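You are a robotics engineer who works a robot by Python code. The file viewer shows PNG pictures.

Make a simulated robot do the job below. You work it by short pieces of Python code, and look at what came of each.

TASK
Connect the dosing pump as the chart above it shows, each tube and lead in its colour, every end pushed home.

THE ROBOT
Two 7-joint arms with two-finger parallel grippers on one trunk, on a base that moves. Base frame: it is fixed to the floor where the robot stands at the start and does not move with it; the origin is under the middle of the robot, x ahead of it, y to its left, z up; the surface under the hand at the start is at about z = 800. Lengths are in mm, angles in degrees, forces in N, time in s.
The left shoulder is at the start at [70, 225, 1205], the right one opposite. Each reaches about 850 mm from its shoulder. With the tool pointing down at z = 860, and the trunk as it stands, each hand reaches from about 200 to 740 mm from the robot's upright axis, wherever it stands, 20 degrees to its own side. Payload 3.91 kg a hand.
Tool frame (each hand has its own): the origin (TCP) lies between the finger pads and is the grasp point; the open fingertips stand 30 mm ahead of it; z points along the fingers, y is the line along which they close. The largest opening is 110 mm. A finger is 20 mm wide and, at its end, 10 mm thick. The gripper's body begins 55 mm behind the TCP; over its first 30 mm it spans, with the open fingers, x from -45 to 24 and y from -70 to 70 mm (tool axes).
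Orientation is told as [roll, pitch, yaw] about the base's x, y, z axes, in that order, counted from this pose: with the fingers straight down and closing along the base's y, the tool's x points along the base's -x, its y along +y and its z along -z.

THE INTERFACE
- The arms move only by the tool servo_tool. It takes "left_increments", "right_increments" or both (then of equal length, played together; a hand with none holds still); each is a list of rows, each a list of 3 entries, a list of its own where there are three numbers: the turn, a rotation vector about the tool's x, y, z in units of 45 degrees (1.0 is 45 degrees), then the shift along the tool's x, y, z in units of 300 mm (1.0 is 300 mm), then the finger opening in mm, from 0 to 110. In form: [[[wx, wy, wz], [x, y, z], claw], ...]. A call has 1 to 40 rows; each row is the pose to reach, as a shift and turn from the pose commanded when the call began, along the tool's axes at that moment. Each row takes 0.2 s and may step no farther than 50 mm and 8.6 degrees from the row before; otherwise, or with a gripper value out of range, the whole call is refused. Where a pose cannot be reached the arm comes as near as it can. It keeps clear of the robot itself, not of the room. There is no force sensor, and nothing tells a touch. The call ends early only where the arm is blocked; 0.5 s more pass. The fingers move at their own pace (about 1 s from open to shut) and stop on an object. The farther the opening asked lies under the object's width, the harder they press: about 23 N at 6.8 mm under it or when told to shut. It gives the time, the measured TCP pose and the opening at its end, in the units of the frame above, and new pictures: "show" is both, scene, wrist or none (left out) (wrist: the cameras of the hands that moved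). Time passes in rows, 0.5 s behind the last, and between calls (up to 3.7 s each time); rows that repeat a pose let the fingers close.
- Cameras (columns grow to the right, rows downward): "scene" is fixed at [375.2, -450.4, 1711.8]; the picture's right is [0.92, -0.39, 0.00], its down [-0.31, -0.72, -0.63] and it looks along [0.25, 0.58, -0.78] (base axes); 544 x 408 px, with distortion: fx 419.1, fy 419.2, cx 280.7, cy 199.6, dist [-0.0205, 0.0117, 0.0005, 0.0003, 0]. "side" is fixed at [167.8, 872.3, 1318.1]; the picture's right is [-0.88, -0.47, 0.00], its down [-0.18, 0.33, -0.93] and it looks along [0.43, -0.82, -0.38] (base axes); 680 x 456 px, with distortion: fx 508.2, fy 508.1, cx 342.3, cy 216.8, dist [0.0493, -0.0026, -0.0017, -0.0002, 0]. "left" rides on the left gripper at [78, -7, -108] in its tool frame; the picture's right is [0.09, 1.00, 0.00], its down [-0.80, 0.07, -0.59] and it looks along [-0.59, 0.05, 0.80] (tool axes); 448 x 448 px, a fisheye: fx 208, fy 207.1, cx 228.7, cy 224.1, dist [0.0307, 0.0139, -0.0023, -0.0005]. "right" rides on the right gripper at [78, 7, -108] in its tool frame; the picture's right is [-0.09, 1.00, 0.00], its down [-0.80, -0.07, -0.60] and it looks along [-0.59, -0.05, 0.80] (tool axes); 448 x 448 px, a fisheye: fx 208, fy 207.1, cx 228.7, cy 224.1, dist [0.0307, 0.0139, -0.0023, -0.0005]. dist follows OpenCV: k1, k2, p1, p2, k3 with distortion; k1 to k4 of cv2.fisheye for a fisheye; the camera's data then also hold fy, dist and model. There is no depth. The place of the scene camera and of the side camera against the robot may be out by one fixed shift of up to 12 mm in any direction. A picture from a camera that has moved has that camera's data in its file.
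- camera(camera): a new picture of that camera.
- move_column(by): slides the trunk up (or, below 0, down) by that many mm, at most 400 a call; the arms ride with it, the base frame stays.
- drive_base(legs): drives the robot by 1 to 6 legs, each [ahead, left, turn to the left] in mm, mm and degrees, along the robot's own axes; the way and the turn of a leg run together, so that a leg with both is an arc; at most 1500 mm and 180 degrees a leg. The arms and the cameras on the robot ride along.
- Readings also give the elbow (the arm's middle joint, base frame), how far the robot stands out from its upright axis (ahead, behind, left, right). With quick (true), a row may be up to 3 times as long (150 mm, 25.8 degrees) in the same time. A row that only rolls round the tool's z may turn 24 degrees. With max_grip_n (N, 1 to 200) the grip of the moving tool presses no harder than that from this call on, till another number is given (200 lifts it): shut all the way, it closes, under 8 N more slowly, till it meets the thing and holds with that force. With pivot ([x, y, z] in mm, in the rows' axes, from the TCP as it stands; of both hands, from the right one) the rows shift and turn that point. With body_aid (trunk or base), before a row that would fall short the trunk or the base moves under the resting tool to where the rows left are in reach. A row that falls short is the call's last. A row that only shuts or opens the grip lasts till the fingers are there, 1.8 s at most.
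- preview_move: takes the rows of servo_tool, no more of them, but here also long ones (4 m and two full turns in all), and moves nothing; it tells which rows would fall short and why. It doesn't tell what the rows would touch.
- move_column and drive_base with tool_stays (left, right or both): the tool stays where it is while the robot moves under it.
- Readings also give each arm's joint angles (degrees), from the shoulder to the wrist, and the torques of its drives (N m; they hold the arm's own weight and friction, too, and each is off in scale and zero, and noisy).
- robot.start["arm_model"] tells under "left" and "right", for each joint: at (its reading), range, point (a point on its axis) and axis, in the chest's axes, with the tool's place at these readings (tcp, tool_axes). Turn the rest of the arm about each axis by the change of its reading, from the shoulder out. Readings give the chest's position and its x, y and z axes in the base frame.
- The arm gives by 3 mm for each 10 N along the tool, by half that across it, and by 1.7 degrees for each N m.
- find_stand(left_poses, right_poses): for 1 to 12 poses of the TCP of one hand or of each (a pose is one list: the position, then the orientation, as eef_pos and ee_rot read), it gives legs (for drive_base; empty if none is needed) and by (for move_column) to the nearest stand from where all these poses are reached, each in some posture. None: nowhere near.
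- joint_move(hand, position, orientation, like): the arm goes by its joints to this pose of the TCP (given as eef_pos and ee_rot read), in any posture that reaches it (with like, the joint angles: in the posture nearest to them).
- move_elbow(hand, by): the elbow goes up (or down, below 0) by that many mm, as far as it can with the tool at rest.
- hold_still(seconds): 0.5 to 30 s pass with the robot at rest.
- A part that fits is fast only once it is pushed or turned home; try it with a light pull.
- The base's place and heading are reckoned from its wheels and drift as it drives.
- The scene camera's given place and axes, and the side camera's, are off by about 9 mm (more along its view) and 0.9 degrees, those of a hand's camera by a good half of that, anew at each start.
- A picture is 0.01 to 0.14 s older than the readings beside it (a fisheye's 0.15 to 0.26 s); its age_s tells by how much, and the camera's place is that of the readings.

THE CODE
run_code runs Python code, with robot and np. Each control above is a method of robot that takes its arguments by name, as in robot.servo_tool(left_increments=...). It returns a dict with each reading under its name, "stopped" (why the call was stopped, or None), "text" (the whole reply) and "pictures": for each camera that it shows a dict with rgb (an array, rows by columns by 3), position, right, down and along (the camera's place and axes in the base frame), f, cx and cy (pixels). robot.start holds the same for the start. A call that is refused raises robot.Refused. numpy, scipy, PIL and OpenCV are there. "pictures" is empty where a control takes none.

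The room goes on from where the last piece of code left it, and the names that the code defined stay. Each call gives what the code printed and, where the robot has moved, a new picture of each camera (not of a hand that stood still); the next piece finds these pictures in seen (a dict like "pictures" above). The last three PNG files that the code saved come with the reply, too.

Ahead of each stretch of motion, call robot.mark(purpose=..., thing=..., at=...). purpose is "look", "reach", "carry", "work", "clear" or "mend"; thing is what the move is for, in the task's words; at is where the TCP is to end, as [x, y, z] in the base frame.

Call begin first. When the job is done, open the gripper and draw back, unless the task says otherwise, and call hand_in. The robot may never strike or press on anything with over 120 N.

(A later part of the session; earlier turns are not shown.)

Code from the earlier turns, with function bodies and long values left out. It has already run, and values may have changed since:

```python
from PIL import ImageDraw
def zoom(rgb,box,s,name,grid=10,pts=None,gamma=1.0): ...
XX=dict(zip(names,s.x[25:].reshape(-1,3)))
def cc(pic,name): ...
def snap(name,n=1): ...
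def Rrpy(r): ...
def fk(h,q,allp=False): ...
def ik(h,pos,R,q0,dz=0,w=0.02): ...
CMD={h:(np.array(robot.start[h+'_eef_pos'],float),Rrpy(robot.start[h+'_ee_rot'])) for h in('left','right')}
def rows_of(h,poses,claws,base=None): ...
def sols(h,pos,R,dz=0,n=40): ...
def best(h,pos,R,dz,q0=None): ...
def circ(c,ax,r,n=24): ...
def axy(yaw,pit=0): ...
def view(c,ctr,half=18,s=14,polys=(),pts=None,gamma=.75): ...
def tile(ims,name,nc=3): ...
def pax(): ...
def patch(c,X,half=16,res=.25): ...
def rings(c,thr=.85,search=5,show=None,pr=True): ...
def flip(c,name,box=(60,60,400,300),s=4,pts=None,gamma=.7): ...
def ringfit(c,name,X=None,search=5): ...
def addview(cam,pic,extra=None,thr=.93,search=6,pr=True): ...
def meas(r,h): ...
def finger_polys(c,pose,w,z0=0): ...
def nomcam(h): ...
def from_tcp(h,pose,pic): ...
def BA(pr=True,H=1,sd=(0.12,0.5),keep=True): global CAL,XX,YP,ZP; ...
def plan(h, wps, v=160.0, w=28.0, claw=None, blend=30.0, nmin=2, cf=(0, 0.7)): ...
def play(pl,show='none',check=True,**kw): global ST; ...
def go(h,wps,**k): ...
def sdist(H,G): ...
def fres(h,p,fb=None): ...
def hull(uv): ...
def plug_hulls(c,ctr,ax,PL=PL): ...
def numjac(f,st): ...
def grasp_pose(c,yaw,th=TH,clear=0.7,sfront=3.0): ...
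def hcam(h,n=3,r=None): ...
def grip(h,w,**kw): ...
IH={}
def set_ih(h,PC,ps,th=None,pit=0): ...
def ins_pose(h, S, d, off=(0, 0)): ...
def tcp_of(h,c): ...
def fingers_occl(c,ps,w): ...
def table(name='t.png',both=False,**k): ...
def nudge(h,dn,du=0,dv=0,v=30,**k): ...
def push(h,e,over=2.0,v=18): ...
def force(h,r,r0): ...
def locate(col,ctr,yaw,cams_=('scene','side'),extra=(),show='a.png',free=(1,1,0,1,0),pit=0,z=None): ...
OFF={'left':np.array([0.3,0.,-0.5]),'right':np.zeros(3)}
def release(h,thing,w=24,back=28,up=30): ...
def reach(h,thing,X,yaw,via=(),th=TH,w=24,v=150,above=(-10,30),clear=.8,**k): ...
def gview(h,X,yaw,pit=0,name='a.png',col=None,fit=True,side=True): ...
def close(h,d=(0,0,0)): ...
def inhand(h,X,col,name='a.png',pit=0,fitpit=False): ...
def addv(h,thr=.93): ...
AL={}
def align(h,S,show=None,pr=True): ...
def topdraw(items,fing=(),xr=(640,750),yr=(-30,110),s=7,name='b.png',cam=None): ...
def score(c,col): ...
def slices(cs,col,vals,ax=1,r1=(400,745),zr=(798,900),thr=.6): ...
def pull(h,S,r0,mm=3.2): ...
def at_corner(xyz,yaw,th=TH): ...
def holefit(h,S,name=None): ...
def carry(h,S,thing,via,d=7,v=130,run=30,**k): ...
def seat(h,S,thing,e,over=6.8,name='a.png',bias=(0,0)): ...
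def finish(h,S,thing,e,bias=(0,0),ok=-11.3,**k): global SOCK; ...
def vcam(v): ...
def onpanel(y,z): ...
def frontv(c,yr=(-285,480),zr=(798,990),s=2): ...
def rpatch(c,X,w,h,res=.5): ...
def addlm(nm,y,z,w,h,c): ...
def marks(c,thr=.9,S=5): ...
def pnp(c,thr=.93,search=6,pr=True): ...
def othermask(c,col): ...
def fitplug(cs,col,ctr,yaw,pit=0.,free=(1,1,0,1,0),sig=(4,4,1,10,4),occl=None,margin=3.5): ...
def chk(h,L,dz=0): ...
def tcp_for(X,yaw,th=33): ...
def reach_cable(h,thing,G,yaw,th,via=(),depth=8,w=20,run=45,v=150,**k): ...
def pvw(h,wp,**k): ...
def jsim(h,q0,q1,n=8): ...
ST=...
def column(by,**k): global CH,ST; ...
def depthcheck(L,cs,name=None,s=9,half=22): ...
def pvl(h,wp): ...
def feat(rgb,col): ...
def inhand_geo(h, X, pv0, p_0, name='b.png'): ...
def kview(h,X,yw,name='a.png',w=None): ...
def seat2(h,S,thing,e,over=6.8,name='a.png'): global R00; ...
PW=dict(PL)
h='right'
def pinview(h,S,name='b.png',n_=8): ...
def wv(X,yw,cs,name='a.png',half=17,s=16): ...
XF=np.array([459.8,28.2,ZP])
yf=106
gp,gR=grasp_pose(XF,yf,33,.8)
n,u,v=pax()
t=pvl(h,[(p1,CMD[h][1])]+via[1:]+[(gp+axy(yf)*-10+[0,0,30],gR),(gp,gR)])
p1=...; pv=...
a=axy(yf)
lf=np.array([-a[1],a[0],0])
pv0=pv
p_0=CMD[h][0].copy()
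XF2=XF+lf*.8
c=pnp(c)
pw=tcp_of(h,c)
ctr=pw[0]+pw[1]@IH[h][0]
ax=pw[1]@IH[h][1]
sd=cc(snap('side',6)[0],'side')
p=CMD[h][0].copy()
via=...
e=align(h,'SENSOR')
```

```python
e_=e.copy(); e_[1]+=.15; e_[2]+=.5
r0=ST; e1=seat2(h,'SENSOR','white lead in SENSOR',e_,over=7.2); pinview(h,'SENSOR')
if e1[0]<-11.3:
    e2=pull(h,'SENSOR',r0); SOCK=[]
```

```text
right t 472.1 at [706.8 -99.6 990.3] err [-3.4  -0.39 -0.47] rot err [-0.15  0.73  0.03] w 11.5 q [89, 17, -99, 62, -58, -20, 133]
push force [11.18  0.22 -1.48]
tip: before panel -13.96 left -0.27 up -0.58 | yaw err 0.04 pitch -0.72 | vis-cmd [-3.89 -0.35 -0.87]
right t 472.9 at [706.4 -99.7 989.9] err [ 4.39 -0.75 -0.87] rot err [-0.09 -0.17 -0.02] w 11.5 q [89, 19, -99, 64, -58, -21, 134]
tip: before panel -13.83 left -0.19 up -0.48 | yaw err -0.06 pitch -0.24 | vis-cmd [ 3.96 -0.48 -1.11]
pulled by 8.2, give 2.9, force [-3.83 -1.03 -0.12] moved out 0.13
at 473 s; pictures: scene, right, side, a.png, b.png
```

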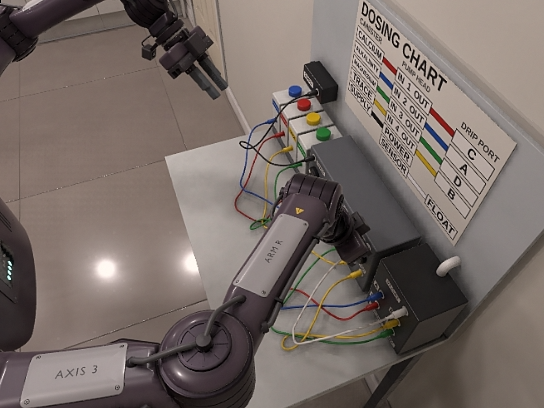

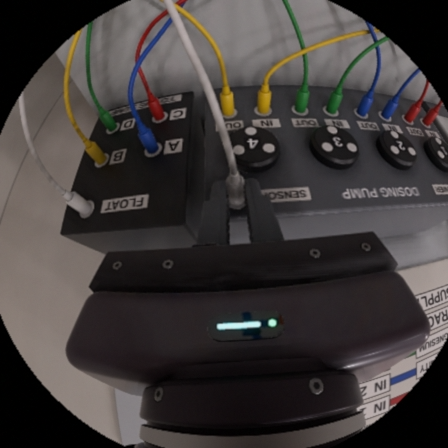

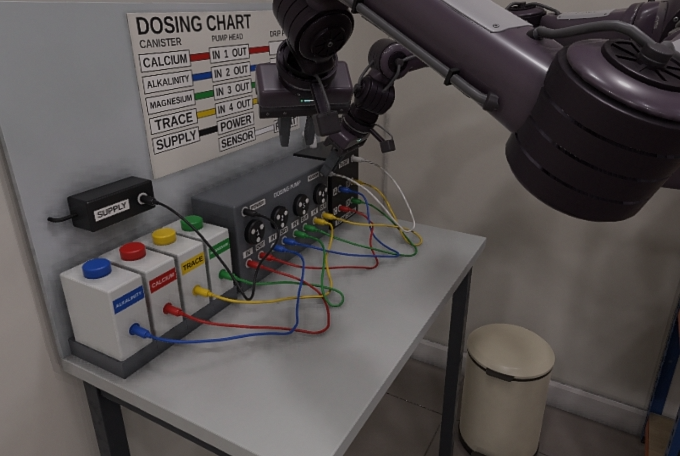

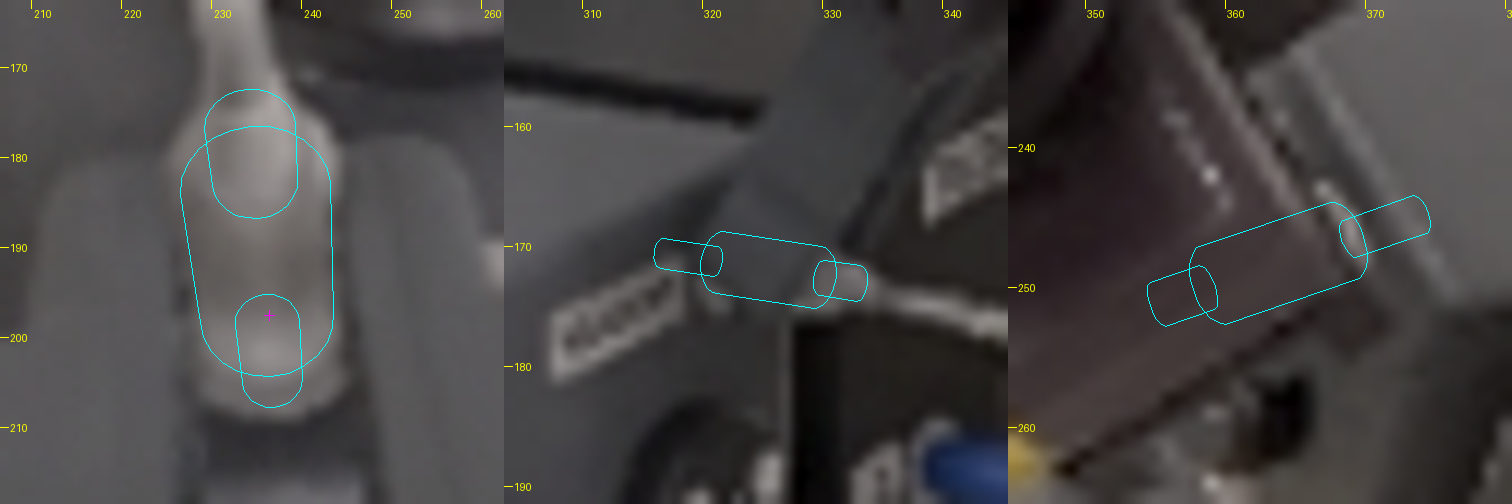

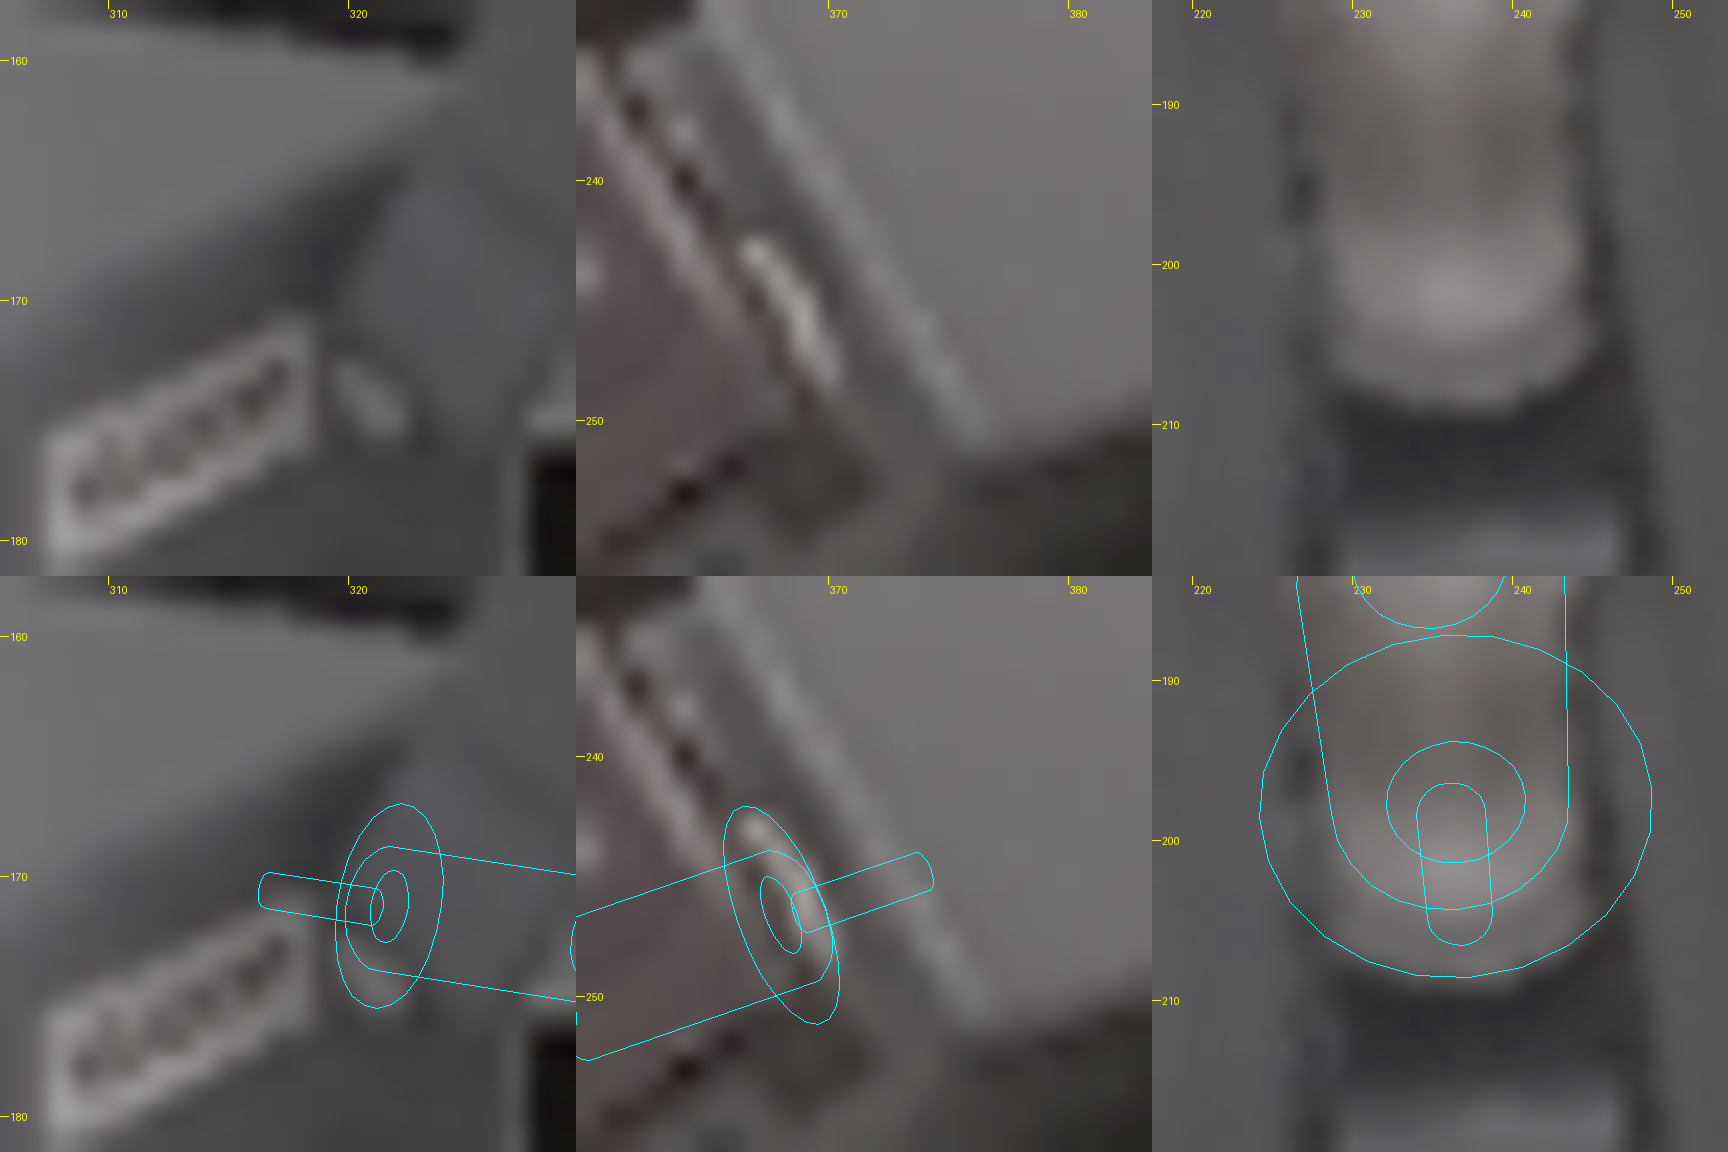

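```python
c,ps,pic=hcam(h,8); c=pnp(c); sc=cc(snap('scene',8)[0],'scene')
n,u,v=pax()
def chk(L,c,name,half=20,s=11,cols=4,gamma=.7):
    ims=[]
    for S in L:
        X0=XX[S]-n*12; im=view(c,X0,half=half,s=s,polys=plug_hulls(c,X0,n)[::2],gamma=gamma); ImageDraw.Draw(im).text((6,im.size[1]-14),S,fill=(255,255,0)); ims.append(im)
    tile(ims,name,cols)
chk(['FLOAT','A','B','C','D','OUT4','IN4','OUT3','IN3','OUT2','IN2','OUT1'],c,'a.png')
depthcheck([('A','B'),('B','Y'),('C','R'),('D','G'),('OUT4','Y'),('IN4','Y'),('OUT3','G'),('IN3','G'),('OUT2','B'),('IN2','B')],[c])
CR_SENS=c
```

```text
pnp ['lOUT1', 'lOUT2', 'lOUT3', 'lA', 'lC', 'lD', 'lFLO'] res px [[0.02, 0.07], [-0.02, -0.03], [0.01, -0.01], [-0.06, 0.03], [-0.08, -0.06], [-0.0, -0.01], [0.13, 0.02]]
A out by [0.92]
B out by [0.32]
C out by [0.31]
D out by [0.4]
OUT4 out by [0.4]
IN4 out by [0.28]
OUT3 out by [0.91]
IN3 out by [0.88]
OUT2 out by [0.73]
IN2 out by [0.74]
at 473 s; pictures: a.png
```

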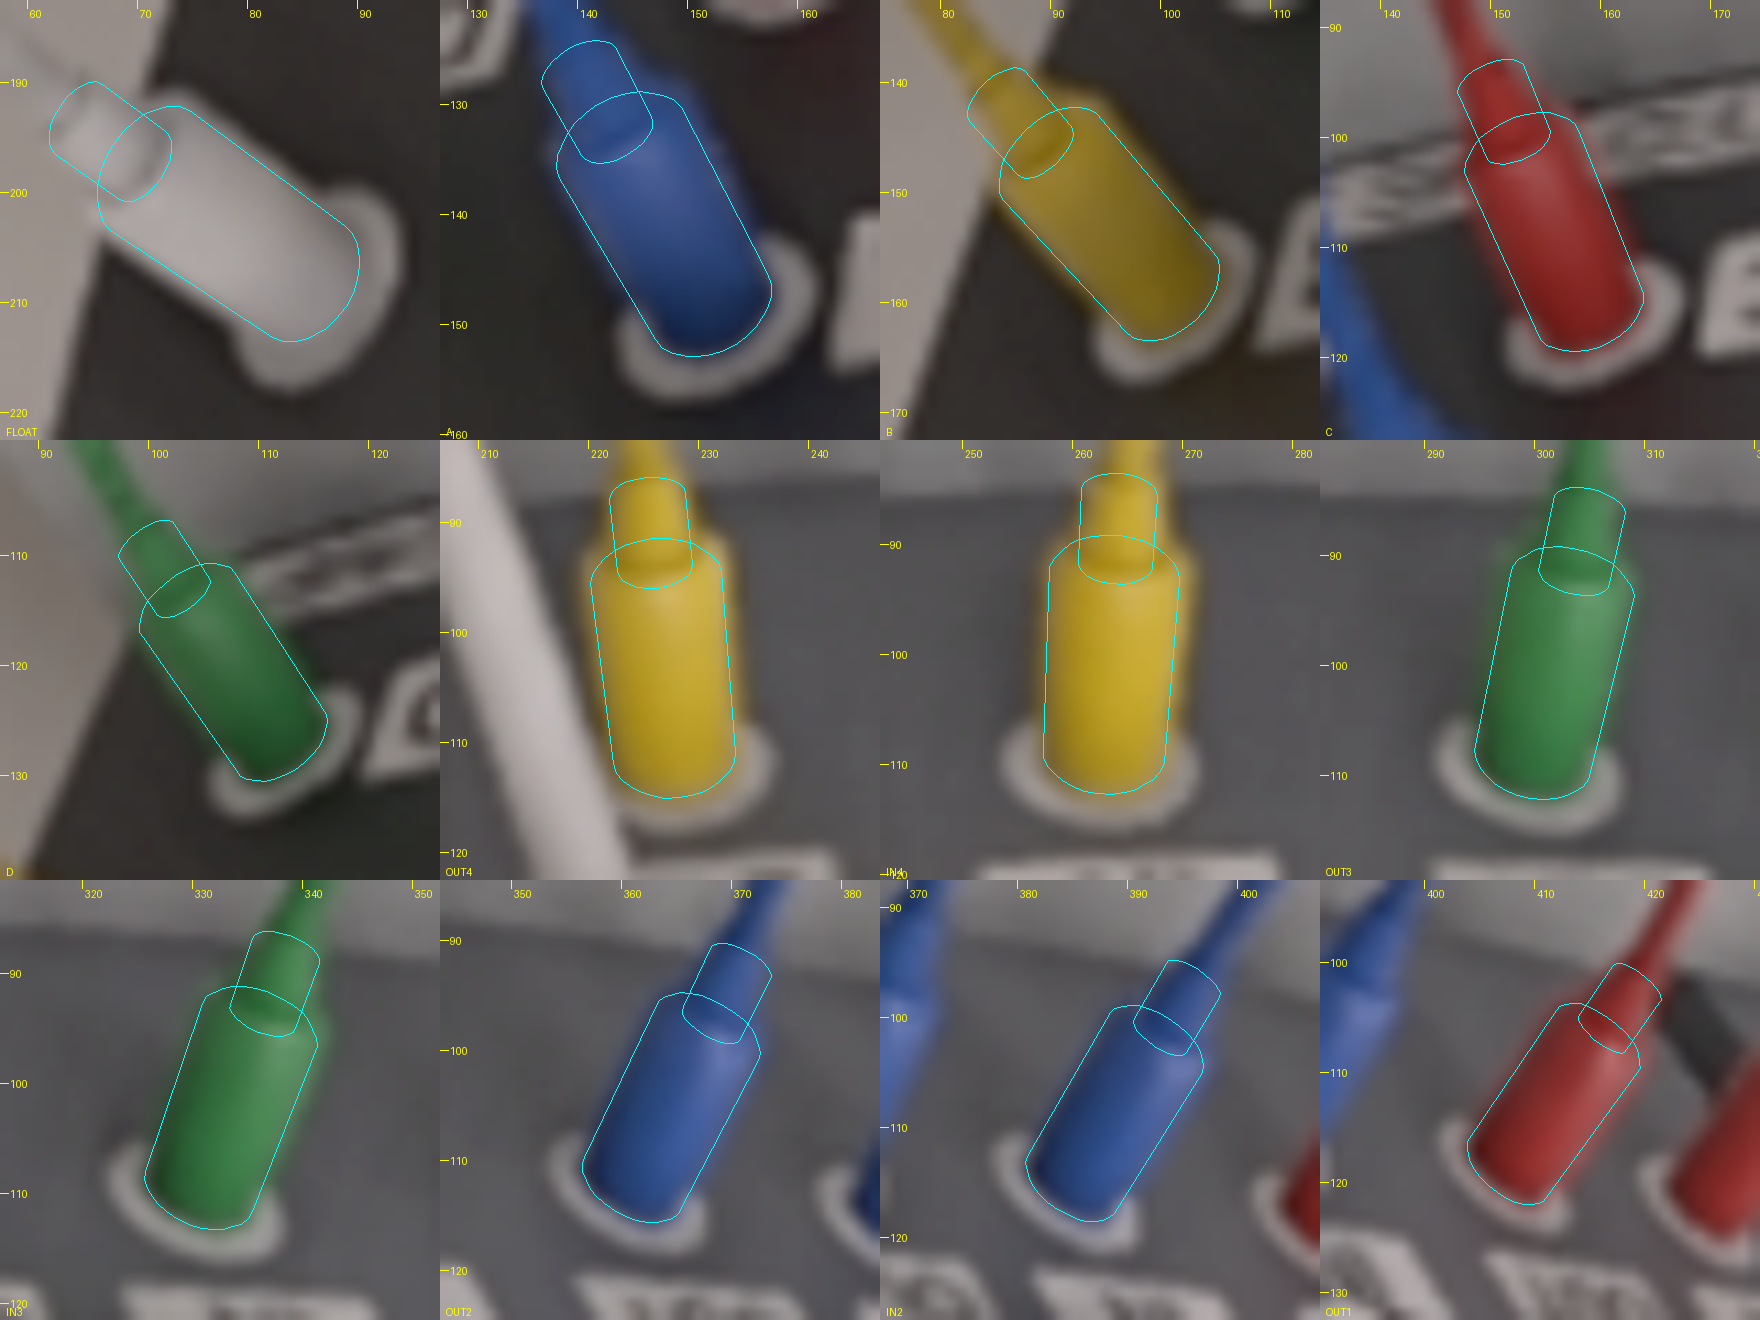

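```python
n,u,v=pax(); p1=CMD[h][0]-n*28+v*30; pk=np.array([545,-190,1110.]); Rk=Rrpy([0,-47,18])
t=pvl(h,[(p1,CMD[h][1]),(pk,Rk)]); print(t)
if 'every row is in reach' in t:
    robot.mark(purpose='clear',thing='white lead in SENSOR',at=[float(x) for x in pk])
    grip(h,24)
    r=go(h,[(p1,None),(pk,Rk)],v=150,claw=24,blend=22)
    c,ps,pic=hcam(h,8); c=pnp(c); sc=cc(snap('scene',8)[0],'scene'); sd=cc(snap('side',8)[0],'side'); cl_,_,_=hcam('left',8); cl_=pnp(cl_)
    ims=[]
    for S in ('SENSOR','FLOAT'):
        X0=XX[S]-n*12
        for c_ in (c,sc,sd):
            ims.append(view(c_,X0,half=14,s=18,polys=plug_hulls(c_,X0,n)[::2],gamma=.7))
    tile(ims,'a.png',3)
```

```text
every row is in reach
right t 474.2 at [700.3 -99.6 991.5] err [-1.71 -0.65  0.73] rot err [-0.17 -0.17 -0.18] w 23.3 q [89, 19, -99, 65, -58, -21, 134]
right t 476.7 at [ 543.7 -190.1 1109.9] err [-1.3 -0.1 -0.1] rot err [-0.16  0.26  0.13] w 23.3 q [98, 68, -94, 124, -52, -23, 121]
pnp ['lOUT4', 'lA', 'lD', 'lFLO'] res px [[-0.01, -0.0], [-0.03, -0.01], [0.01, 0.02], [0.03, -0.01]]
pnp ['lIN1', 'lCAL', 'lMAG'] res px [[0.06, -0.05], [0.02, -0.01], [-0.08, 0.05]]
at 477 s; pictures: scene, right, side, a.png
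```

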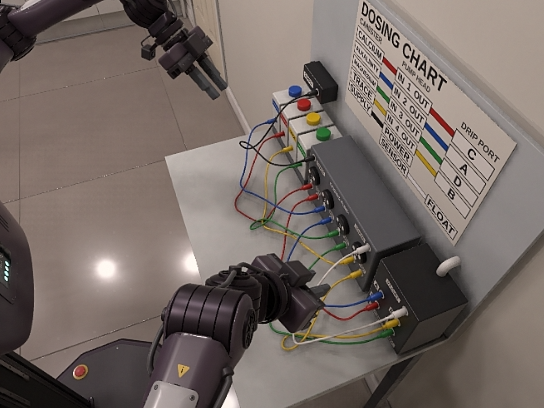

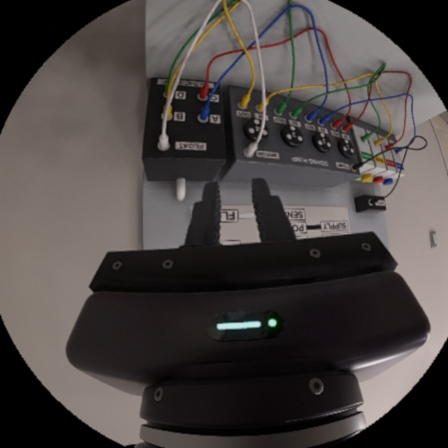

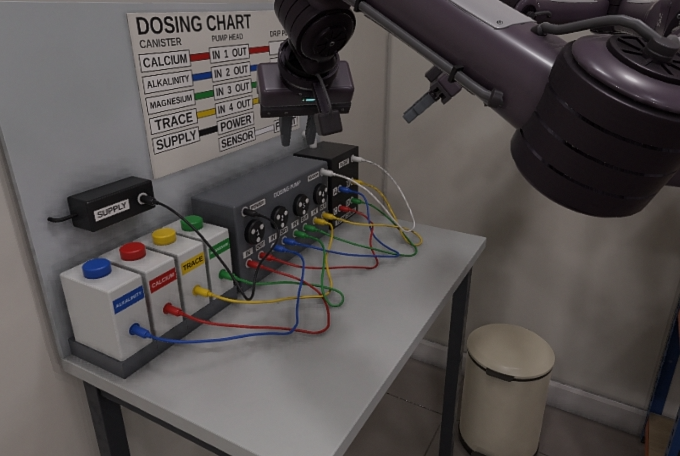

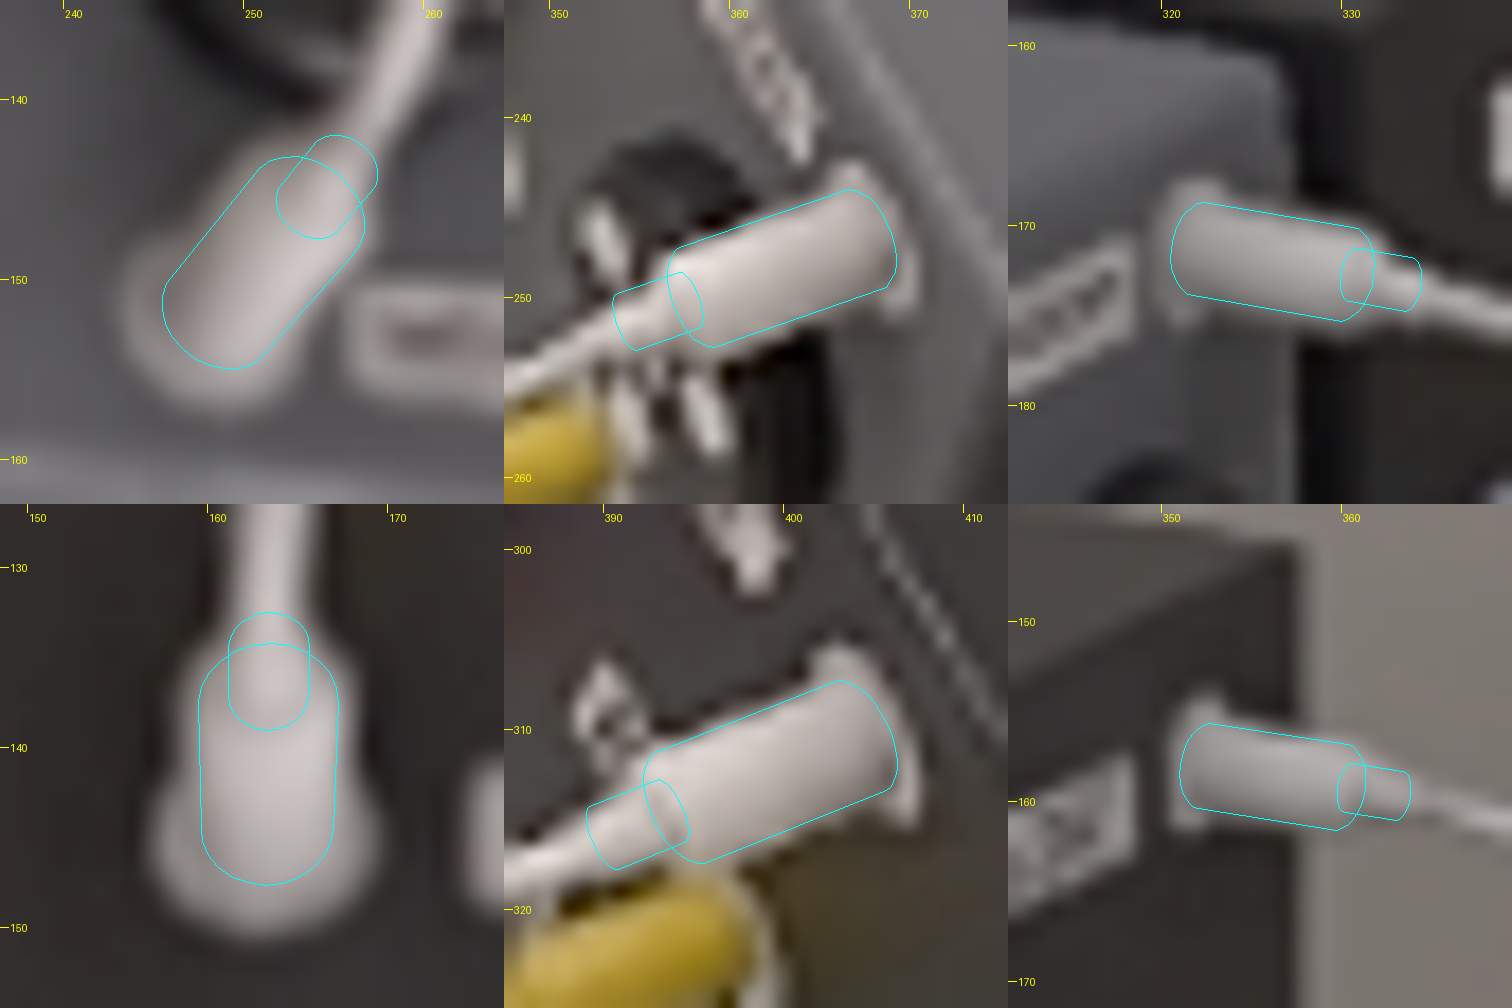

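```python
print(list(XX))
ims=[]
for S in ('ALK','CAL','TRA','MAG','SUP','POWER','IN1'):
    X0=XX[S]-n*12
    for c_ in (sc,sd,cl_):
        im=view(c_,X0,half=14,s=10,polys=plug_hulls(c_,X0,n)[::2],gamma=.6); ImageDraw.Draw(im).text((6,im.size[1]-14),S,fill=(255,255,0)); ims.append(im)
tile(ims,'a.png',6)
zoom(sc['rgb'],(220,0,530,370),4,'b.png',gamma=.85)
zoom(sd['rgb'],(40,0,440,380),3,'c.png',gamma=.75)
```

```text
['A', 'ALK', 'B', 'B1a', 'B1b', 'B2a', 'B2b', 'C', 'CAL', 'D', 'FLOAT', 'G1a', 'G1b', 'G2a', 'G2b', 'IN1', 'IN2', 'IN3', 'IN4', 'Ka', 'Kb', 'MAG', 'OUT1', 'OUT2', 'OUT3', 'OUT4', 'POWER', 'R1a', 'R1b', 'R2a', 'R2b', 'SENSOR', 'SUP', 'TRA', 'Wa', 'Wb', 'Y1a', 'Y1b', 'Y2a', 'Y2b']
at 477 s; pictures: a.png, b.png, c.png
```

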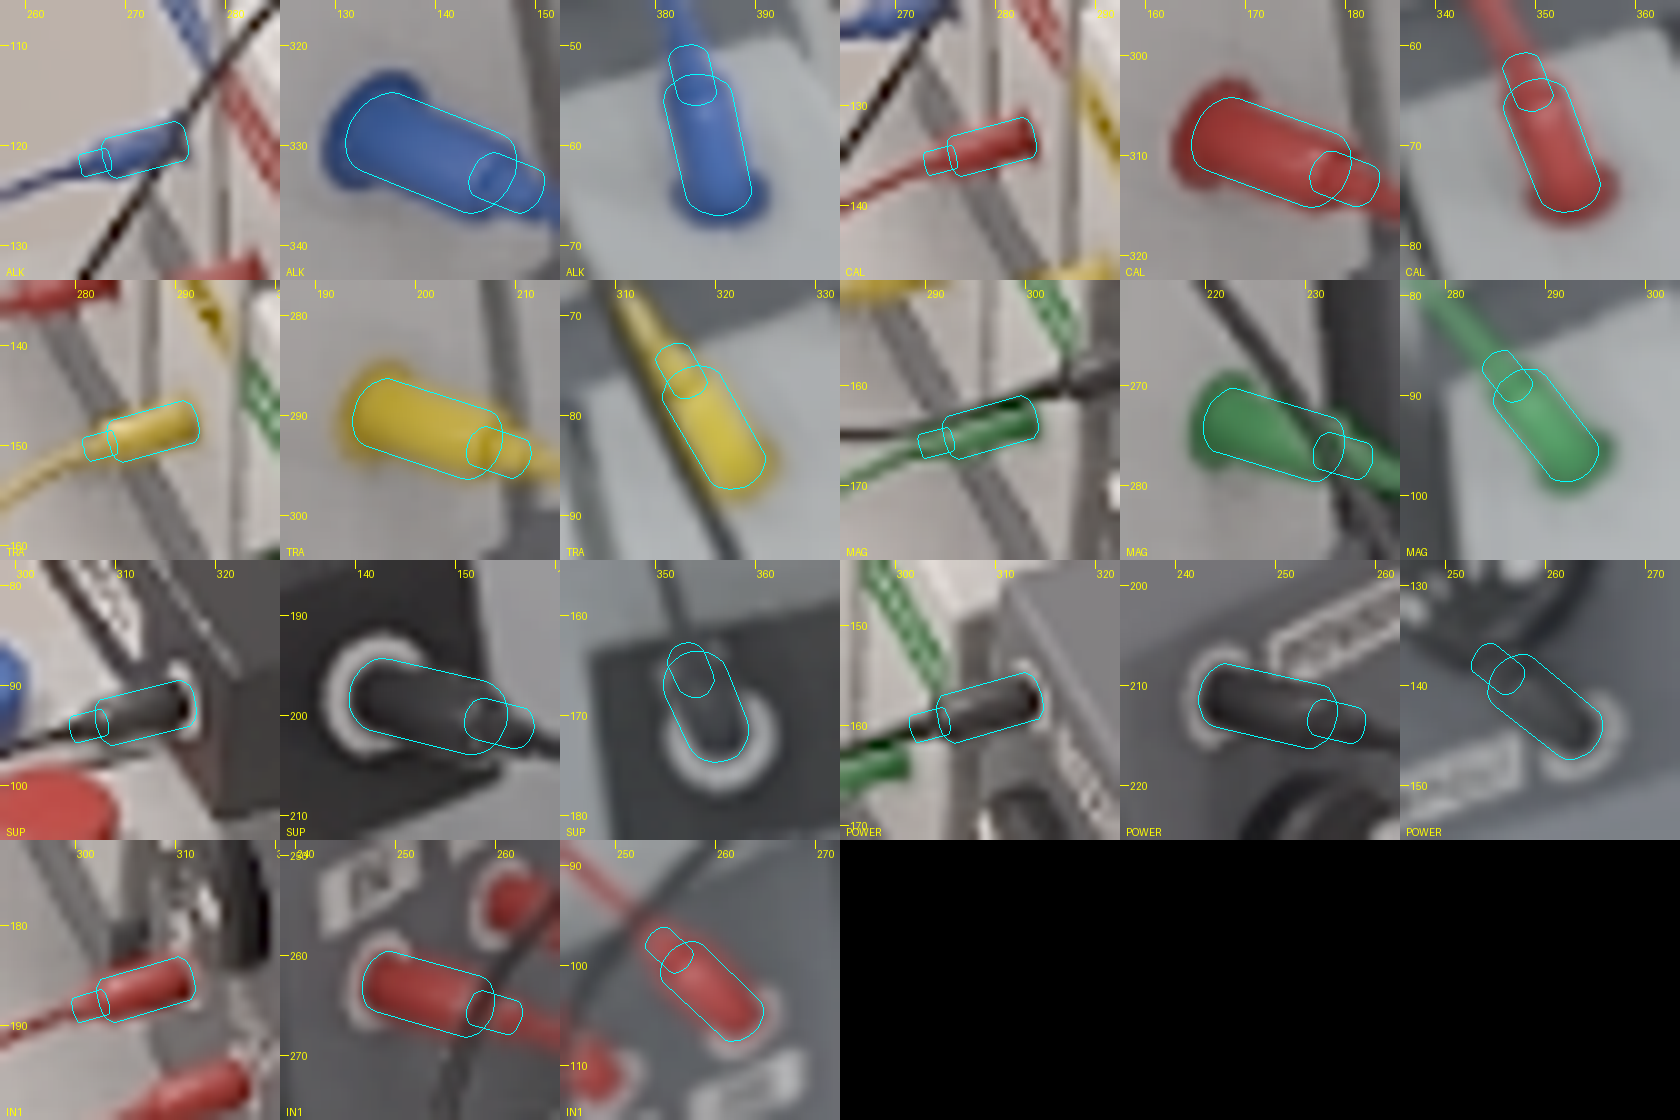

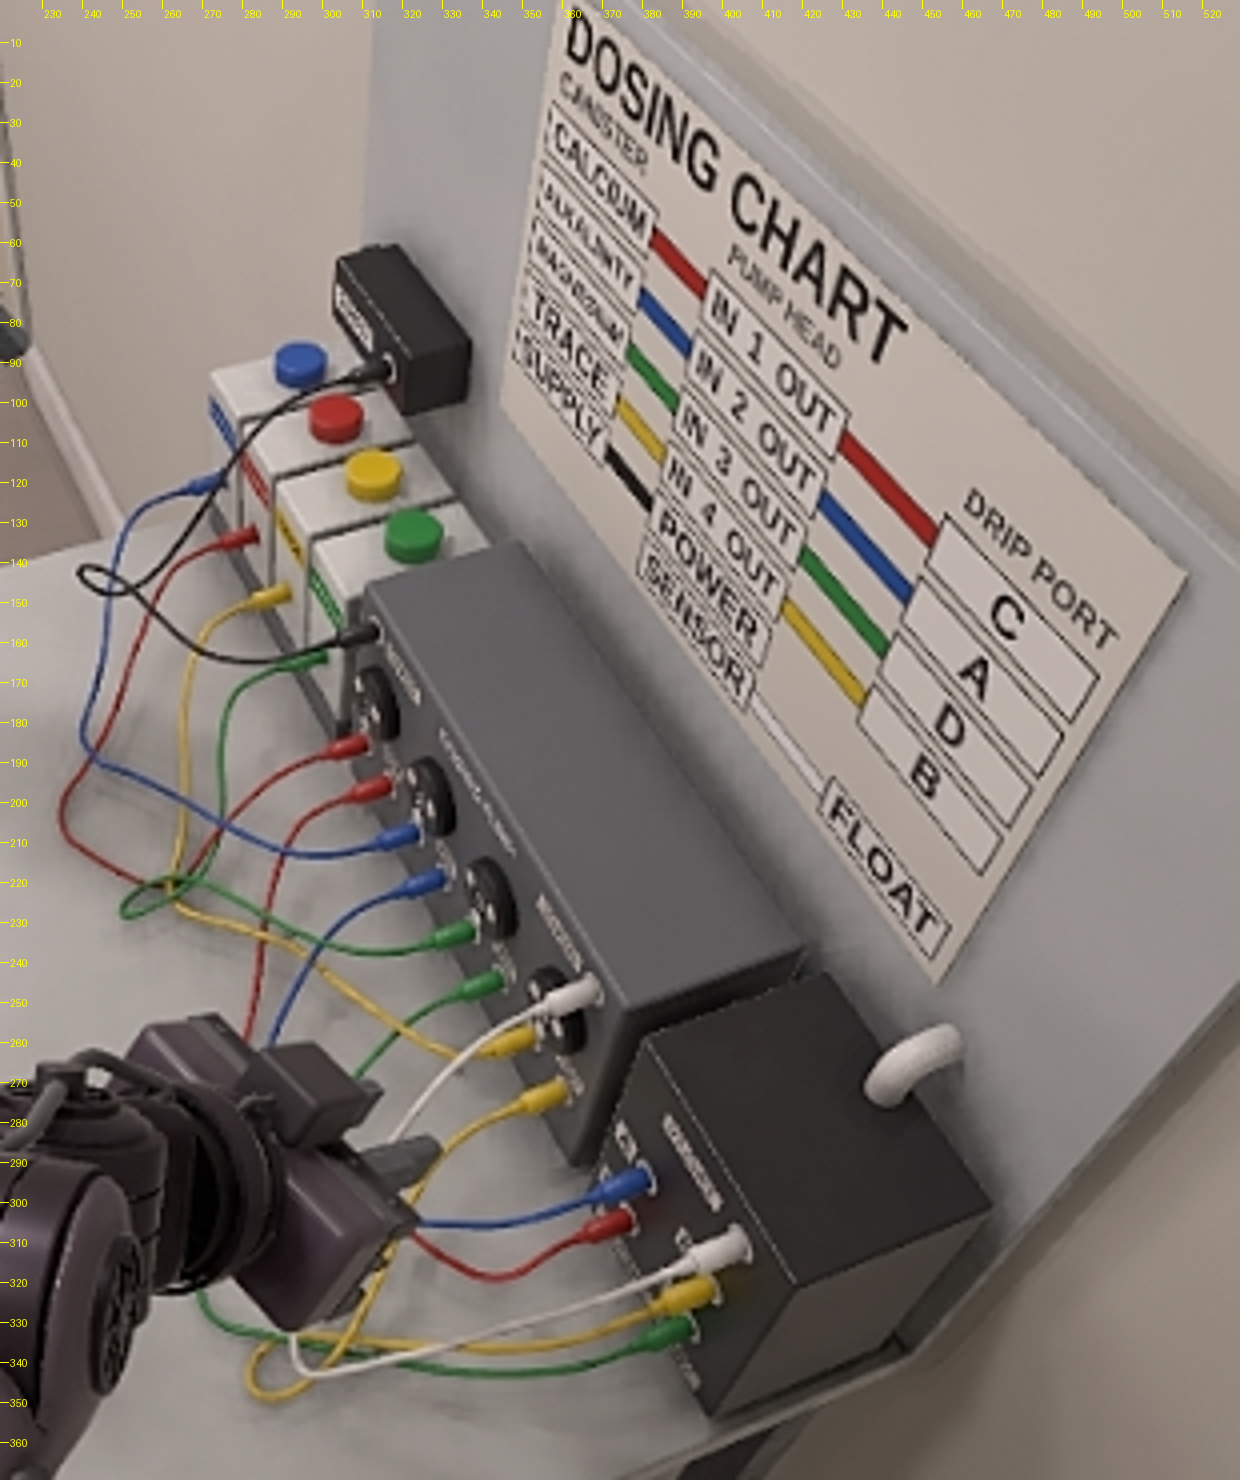

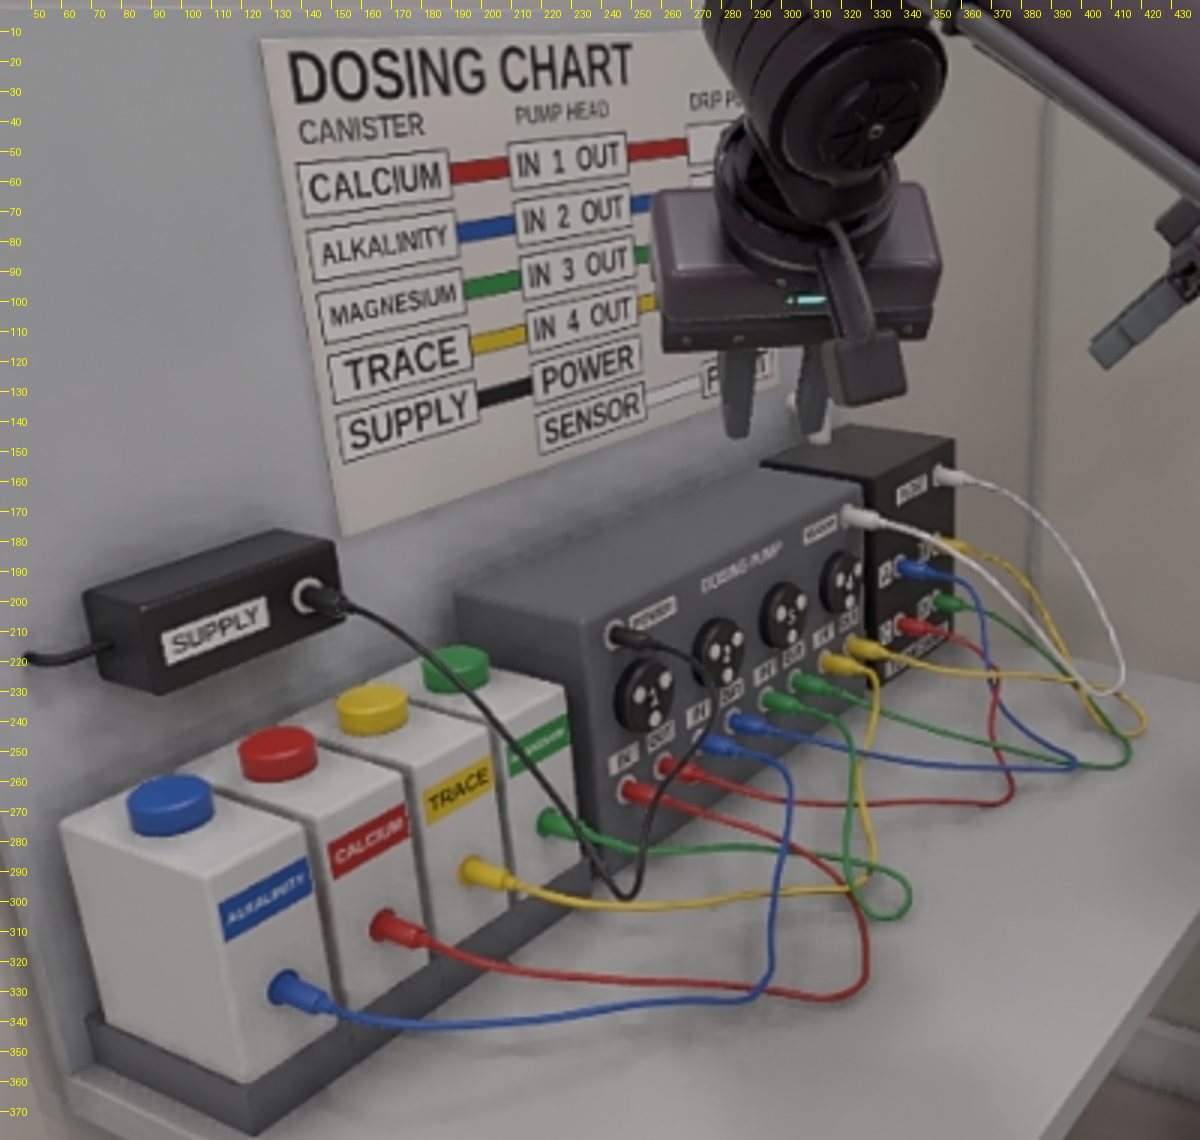

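Request:
hand_in()

```text
Handed in.
```

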